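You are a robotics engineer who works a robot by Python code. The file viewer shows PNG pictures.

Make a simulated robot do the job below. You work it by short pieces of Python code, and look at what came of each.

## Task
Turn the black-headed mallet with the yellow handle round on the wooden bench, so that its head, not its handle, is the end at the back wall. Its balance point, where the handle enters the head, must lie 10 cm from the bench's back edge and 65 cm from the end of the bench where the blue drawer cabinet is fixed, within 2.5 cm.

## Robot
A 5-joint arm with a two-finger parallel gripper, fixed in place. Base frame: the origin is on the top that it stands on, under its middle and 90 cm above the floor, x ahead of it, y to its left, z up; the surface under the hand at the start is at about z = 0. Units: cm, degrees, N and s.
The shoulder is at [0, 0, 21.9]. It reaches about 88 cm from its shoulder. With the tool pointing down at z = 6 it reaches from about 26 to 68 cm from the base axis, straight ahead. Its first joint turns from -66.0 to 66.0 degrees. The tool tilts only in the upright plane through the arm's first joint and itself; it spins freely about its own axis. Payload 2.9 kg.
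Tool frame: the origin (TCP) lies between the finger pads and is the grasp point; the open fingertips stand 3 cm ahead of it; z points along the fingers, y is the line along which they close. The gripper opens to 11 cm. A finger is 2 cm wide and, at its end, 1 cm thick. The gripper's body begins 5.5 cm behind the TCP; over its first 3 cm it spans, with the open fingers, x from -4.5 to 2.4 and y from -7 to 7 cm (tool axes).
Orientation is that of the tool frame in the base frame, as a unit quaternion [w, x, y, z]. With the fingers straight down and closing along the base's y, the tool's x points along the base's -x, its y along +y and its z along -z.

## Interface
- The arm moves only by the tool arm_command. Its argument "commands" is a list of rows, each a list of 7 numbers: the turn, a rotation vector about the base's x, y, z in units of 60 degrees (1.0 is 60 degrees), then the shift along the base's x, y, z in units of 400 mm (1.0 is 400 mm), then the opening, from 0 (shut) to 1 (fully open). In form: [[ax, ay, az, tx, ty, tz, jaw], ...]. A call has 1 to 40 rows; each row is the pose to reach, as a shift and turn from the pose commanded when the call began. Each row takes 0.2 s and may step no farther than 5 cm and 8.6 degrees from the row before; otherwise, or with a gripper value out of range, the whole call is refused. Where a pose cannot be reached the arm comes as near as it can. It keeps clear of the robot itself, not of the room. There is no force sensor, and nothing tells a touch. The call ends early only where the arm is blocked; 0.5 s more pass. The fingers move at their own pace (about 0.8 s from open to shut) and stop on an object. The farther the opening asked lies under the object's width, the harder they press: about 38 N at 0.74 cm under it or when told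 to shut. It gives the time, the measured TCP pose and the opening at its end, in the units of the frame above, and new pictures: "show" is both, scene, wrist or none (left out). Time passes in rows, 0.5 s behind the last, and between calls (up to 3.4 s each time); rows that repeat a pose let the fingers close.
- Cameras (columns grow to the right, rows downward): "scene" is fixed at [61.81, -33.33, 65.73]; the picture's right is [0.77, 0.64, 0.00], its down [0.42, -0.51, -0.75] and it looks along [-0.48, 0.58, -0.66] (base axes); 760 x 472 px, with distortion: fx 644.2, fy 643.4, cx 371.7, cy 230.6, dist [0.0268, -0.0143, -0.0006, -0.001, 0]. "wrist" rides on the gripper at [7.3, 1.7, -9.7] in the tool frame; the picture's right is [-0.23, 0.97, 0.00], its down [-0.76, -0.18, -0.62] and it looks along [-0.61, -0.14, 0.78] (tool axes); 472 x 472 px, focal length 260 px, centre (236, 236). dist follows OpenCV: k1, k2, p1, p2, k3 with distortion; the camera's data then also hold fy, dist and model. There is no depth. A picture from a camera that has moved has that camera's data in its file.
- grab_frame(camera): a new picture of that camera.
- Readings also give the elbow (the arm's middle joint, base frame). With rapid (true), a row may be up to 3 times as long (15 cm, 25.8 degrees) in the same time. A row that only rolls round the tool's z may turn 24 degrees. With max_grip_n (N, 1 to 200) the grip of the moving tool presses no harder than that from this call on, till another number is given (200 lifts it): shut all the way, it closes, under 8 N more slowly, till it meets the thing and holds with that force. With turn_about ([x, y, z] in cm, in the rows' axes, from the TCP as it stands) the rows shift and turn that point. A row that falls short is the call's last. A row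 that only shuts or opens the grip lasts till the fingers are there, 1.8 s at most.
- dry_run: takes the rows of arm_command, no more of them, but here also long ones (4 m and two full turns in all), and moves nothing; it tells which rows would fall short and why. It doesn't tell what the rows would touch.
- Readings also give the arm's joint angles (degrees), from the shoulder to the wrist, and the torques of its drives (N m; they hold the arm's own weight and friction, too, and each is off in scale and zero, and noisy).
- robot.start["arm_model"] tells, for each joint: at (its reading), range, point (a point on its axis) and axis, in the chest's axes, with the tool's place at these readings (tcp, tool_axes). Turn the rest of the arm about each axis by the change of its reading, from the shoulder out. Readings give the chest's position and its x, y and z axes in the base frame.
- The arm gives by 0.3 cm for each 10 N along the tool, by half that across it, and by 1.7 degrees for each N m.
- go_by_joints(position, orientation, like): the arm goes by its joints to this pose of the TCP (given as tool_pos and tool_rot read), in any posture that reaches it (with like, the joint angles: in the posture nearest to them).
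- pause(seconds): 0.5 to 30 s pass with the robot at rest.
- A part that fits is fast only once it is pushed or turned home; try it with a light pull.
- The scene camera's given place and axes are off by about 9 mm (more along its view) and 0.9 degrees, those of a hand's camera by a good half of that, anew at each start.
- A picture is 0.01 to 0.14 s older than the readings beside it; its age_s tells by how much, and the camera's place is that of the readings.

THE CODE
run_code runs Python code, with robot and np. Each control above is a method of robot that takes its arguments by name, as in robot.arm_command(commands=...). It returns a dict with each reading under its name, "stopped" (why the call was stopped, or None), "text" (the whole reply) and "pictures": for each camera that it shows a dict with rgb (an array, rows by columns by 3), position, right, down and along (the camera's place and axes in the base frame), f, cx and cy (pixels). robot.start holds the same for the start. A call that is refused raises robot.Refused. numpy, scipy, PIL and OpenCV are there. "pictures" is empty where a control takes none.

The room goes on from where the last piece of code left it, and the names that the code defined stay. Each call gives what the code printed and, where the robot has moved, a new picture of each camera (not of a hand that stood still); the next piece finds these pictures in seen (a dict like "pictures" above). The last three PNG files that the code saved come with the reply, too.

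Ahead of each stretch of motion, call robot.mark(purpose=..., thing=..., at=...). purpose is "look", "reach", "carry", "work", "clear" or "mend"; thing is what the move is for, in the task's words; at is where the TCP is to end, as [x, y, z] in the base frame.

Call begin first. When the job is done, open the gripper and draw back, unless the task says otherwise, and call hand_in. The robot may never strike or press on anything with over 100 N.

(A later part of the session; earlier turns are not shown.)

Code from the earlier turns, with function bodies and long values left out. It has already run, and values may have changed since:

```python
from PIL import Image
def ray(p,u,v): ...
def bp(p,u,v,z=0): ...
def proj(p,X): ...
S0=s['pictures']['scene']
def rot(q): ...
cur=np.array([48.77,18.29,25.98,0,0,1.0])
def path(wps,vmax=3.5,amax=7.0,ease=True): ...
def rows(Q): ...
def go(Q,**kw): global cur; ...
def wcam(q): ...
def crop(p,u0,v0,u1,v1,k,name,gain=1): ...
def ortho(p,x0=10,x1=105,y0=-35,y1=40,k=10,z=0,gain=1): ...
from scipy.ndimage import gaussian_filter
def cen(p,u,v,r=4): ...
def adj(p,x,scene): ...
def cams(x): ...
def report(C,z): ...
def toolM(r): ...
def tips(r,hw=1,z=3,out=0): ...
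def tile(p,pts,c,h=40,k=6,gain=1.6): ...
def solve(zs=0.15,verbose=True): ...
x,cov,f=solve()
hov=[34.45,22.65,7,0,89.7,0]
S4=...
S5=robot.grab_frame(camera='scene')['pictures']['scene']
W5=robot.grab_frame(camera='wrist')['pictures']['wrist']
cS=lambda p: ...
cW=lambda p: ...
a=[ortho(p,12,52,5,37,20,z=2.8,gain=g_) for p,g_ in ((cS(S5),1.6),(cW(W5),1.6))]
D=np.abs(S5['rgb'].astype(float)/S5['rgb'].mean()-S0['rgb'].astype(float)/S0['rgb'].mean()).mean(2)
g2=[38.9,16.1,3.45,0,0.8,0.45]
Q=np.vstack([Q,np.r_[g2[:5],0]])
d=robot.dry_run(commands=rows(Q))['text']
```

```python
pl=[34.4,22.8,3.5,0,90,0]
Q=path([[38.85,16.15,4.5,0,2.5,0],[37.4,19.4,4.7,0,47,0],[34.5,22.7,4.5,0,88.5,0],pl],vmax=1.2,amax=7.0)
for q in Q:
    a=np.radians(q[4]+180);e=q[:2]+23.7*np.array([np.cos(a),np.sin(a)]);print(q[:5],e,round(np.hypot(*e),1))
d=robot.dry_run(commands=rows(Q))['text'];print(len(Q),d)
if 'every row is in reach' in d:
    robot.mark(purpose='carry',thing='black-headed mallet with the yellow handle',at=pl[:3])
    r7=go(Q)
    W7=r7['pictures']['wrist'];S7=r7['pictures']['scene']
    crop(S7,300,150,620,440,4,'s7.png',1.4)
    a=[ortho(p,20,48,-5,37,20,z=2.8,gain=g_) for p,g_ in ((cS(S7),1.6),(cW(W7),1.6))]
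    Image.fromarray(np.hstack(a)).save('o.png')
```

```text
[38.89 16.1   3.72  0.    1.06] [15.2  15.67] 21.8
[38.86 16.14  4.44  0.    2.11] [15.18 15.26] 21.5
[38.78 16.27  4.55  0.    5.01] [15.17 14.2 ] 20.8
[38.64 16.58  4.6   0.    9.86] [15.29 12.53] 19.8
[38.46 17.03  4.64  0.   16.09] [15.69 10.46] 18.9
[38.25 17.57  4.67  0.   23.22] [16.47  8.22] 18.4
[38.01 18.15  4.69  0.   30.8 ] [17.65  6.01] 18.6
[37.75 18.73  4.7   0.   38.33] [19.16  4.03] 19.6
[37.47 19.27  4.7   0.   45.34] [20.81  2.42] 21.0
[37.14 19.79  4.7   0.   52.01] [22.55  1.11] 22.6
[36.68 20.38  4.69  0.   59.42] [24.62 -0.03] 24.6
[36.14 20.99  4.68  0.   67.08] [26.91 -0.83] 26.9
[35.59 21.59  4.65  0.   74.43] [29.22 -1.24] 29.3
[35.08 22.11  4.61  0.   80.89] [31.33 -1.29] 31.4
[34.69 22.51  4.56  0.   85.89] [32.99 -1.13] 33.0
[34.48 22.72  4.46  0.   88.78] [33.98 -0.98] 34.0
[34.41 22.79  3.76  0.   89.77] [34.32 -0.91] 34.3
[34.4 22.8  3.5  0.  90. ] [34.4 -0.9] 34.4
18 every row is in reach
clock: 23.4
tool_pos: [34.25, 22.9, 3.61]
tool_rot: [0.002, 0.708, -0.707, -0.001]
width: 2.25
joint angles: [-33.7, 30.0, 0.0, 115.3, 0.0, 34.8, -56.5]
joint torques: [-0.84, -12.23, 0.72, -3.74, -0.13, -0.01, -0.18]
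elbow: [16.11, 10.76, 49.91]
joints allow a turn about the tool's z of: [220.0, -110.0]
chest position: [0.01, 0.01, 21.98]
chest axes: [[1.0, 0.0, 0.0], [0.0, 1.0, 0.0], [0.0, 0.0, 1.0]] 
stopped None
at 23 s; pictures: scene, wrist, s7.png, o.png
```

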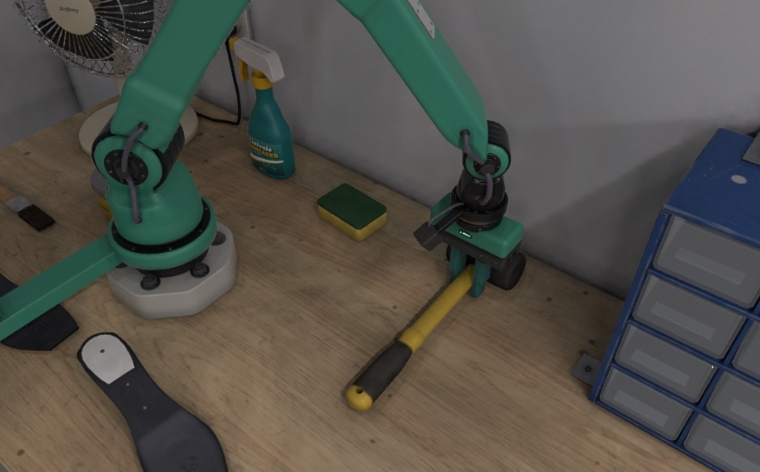

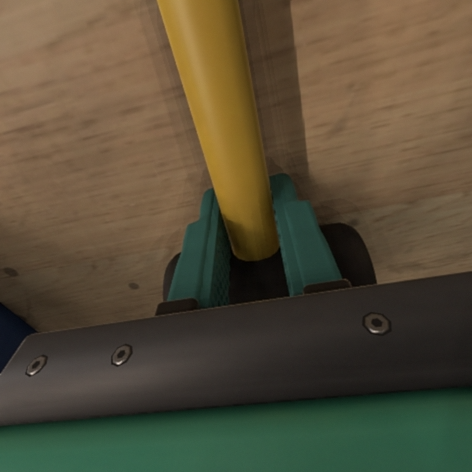

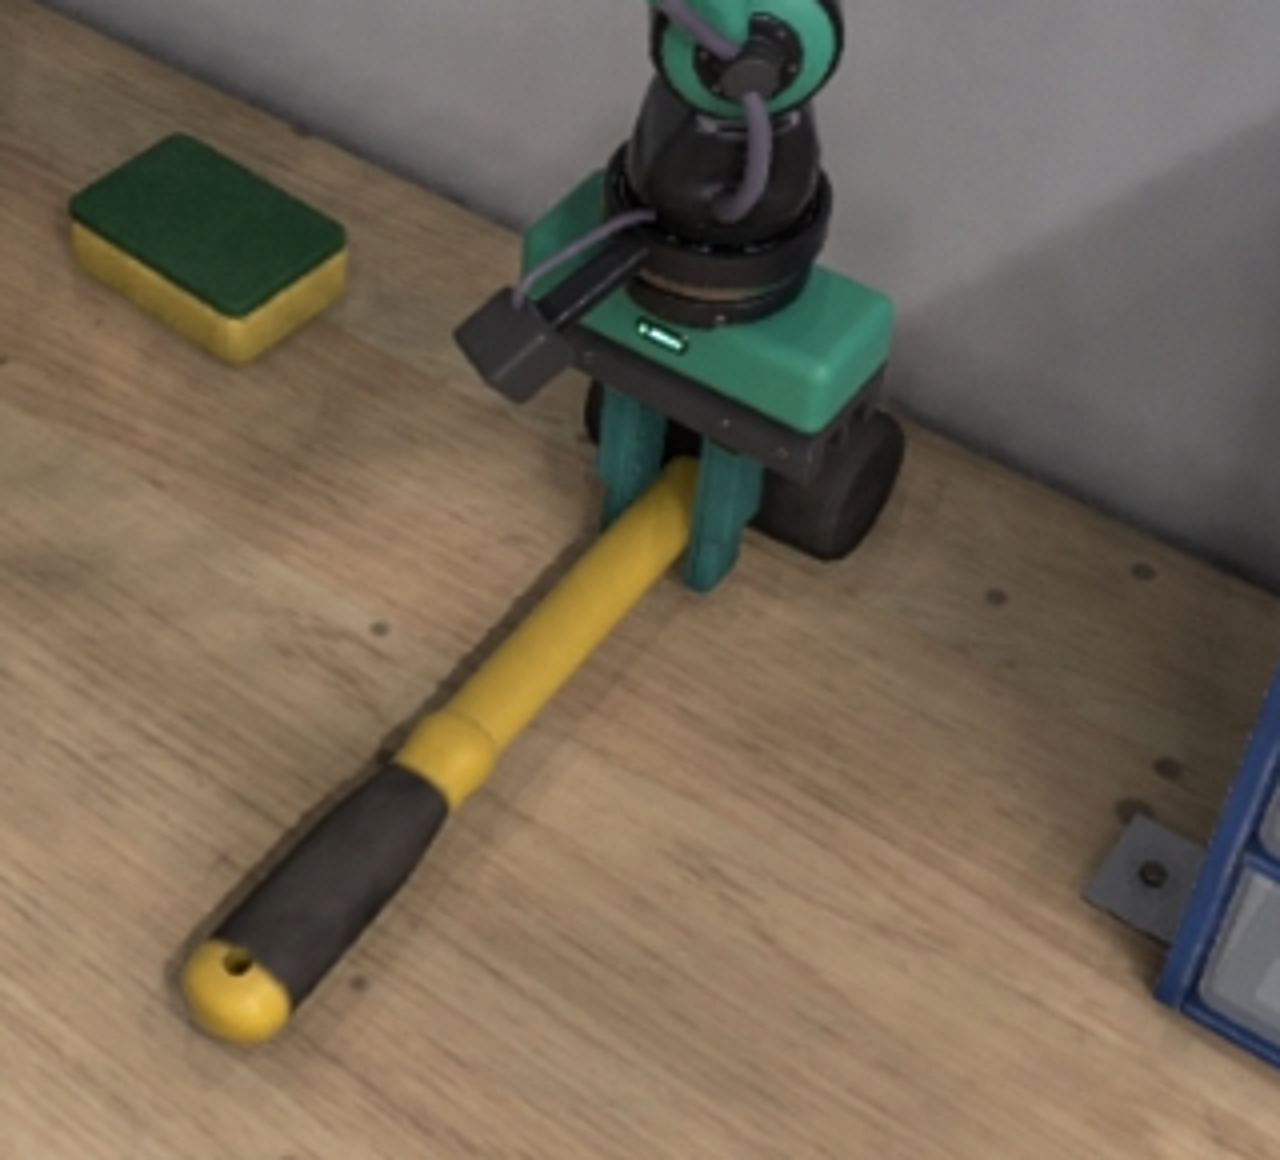

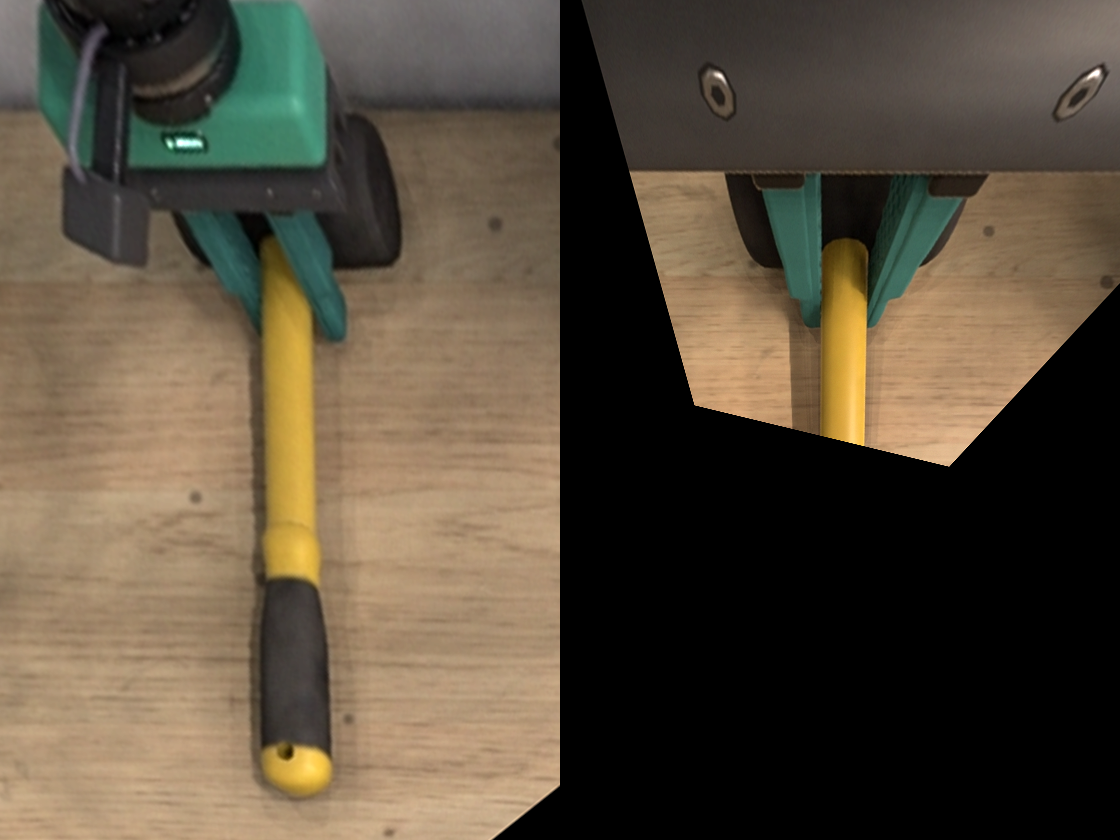

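```python
robot.mark(purpose='carry',thing='black-headed mallet with the yellow handle',at=[34.4,22.8,3.25])
go(np.array([[34.4,22.8,3.25,0,90,0]]))
up=[34.4,19,19,0,90,0.6]
robot.mark(purpose='clear',thing='black-headed mallet with the yellow handle',at=up[:3])
c0=cur.copy();op=np.r_[cur[:5],0.5];cur=op.copy()
Q=np.vstack([op,path([[34.4,22.6,9,0,90,0.55],up],vmax=3.0)]);cur=c0;print(Q)
r8=go(Q)
W8=r8['pictures']['wrist'];S8=r8['pictures']['scene']
a=[ortho(p,20,48,-5,37,20,z=2.8,gain=g_) for p,g_ in ((cS(S8),1.6),(cW(W8),1.6))]
Image.fromarray(np.hstack(a)).save('o.png')
```

```text
clock: 23.8
tool_pos: [34.22, 22.9, 3.56]
tool_rot: [0.001, 0.708, -0.707, 0.0]
width: 2.25
joint angles: [-33.7, 30.0, 0.0, 115.4, 0.0, 34.6, -56.5]
joint torques: [-0.4, -12.3, 0.86, -3.74, -0.09, -0.12, -0.12]
elbow: [16.37, 10.96, 49.83]
joints allow a turn about the tool's z of: [220.0, -110.0]
chest position: [0.01, 0.01, 21.98]
chest axes: [[1.0, 0.0, 0.0], [0.0, 1.0, 0.0], [0.0, 0.0, 1.0]] 
stopped None
[[34.4  22.8   3.25  0.   90.    0.5 ]
 [34.4  22.8   3.86  0.   90.    0.51]
 [34.4  22.76  5.66  0.   90.    0.52]
 [34.4  22.63  8.47  0.   90.    0.55]
 [34.4  22.27 11.35  0.   90.    0.56]
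 [34.4  21.4  14.19  0.   90.    0.58]
 [34.4  20.21 16.83  0.   90.    0.59]
 [34.4  19.32 18.46  0.   90.    0.6 ]
 [34.4  19.   19.    0.   90.    0.6 ]]
clock: 26.6
tool_pos: [34.46, 18.97, 19.01]
tool_rot: [0.001, 0.708, -0.707, 0.0]
width: 6.58
joint angles: [-28.8, 10.3, 0.0, 112.1, 0.0, 57.7, -61.3]
joint torques: [-0.31, -8.56, 0.57, -4.7, -0.13, 0.09, -0.05]
elbow: [7.57, 4.36, 54.79]
joints allow a turn about the tool's z of: [230.0, -110.0]
chest position: [0.01, 0.01, 21.98]
chest axes: [[1.0, 0.0, 0.0], [0.0, 1.0, 0.0], [0.0, 0.0, 1.0]] 
stopped None
at 27 s; pictures: scene, wrist, o.png
```

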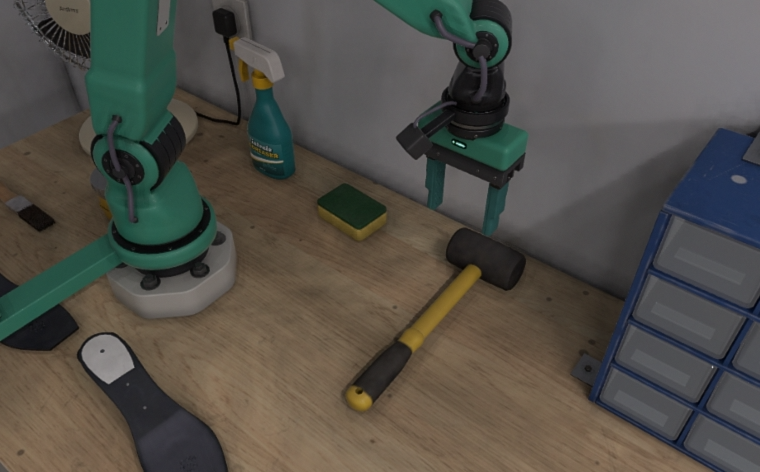

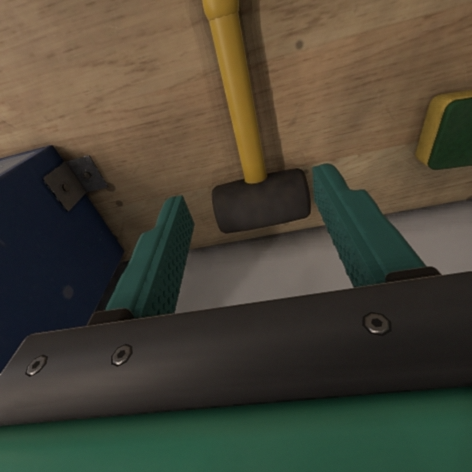

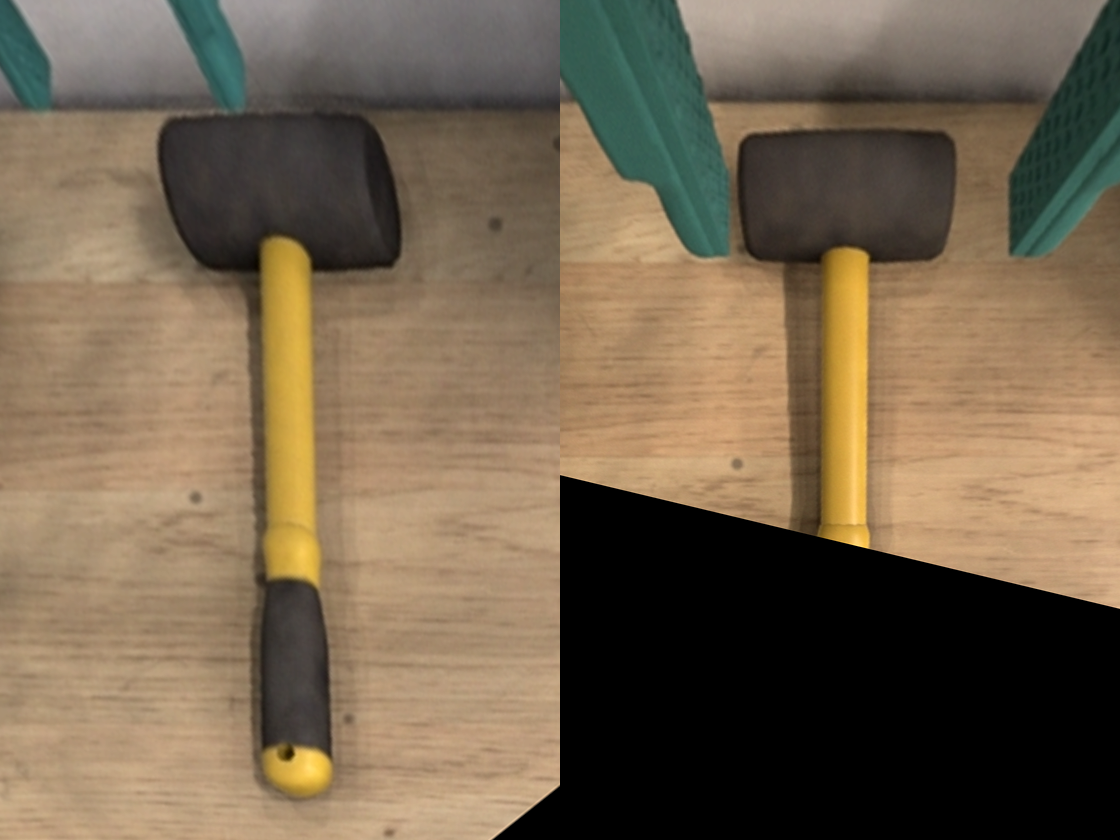

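```python
S9=robot.grab_frame(camera='scene')['pictures']['scene']
n=bp(cW(W8),256,181.5,2.8);e=bp(cW(W8),260,236.5,0)
print('neck',n,'back edge',e,'to back',e[1]-n[1],'to end',99.4-n[0])
D=np.abs(S9['rgb'].astype(float)/S9['rgb'].mean()-S0['rgb'].astype(float)/S0['rgb'].mean()).mean(2)
Image.fromarray(np.clip(D*500,0,255).astype(np.uint8)).save('d.png')
```

```text
neck [34.26 24.53  2.8 ] back edge [35.36 34.13  0.  ] to back 9.59868049908421 to end 65.14280794380005
at 27 s; pictures: d.png
```

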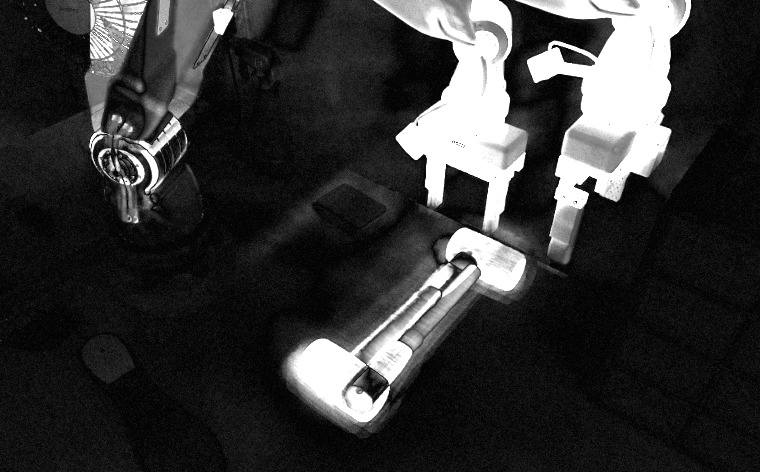

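Request:
hand_in()

```text
Handed in.
```

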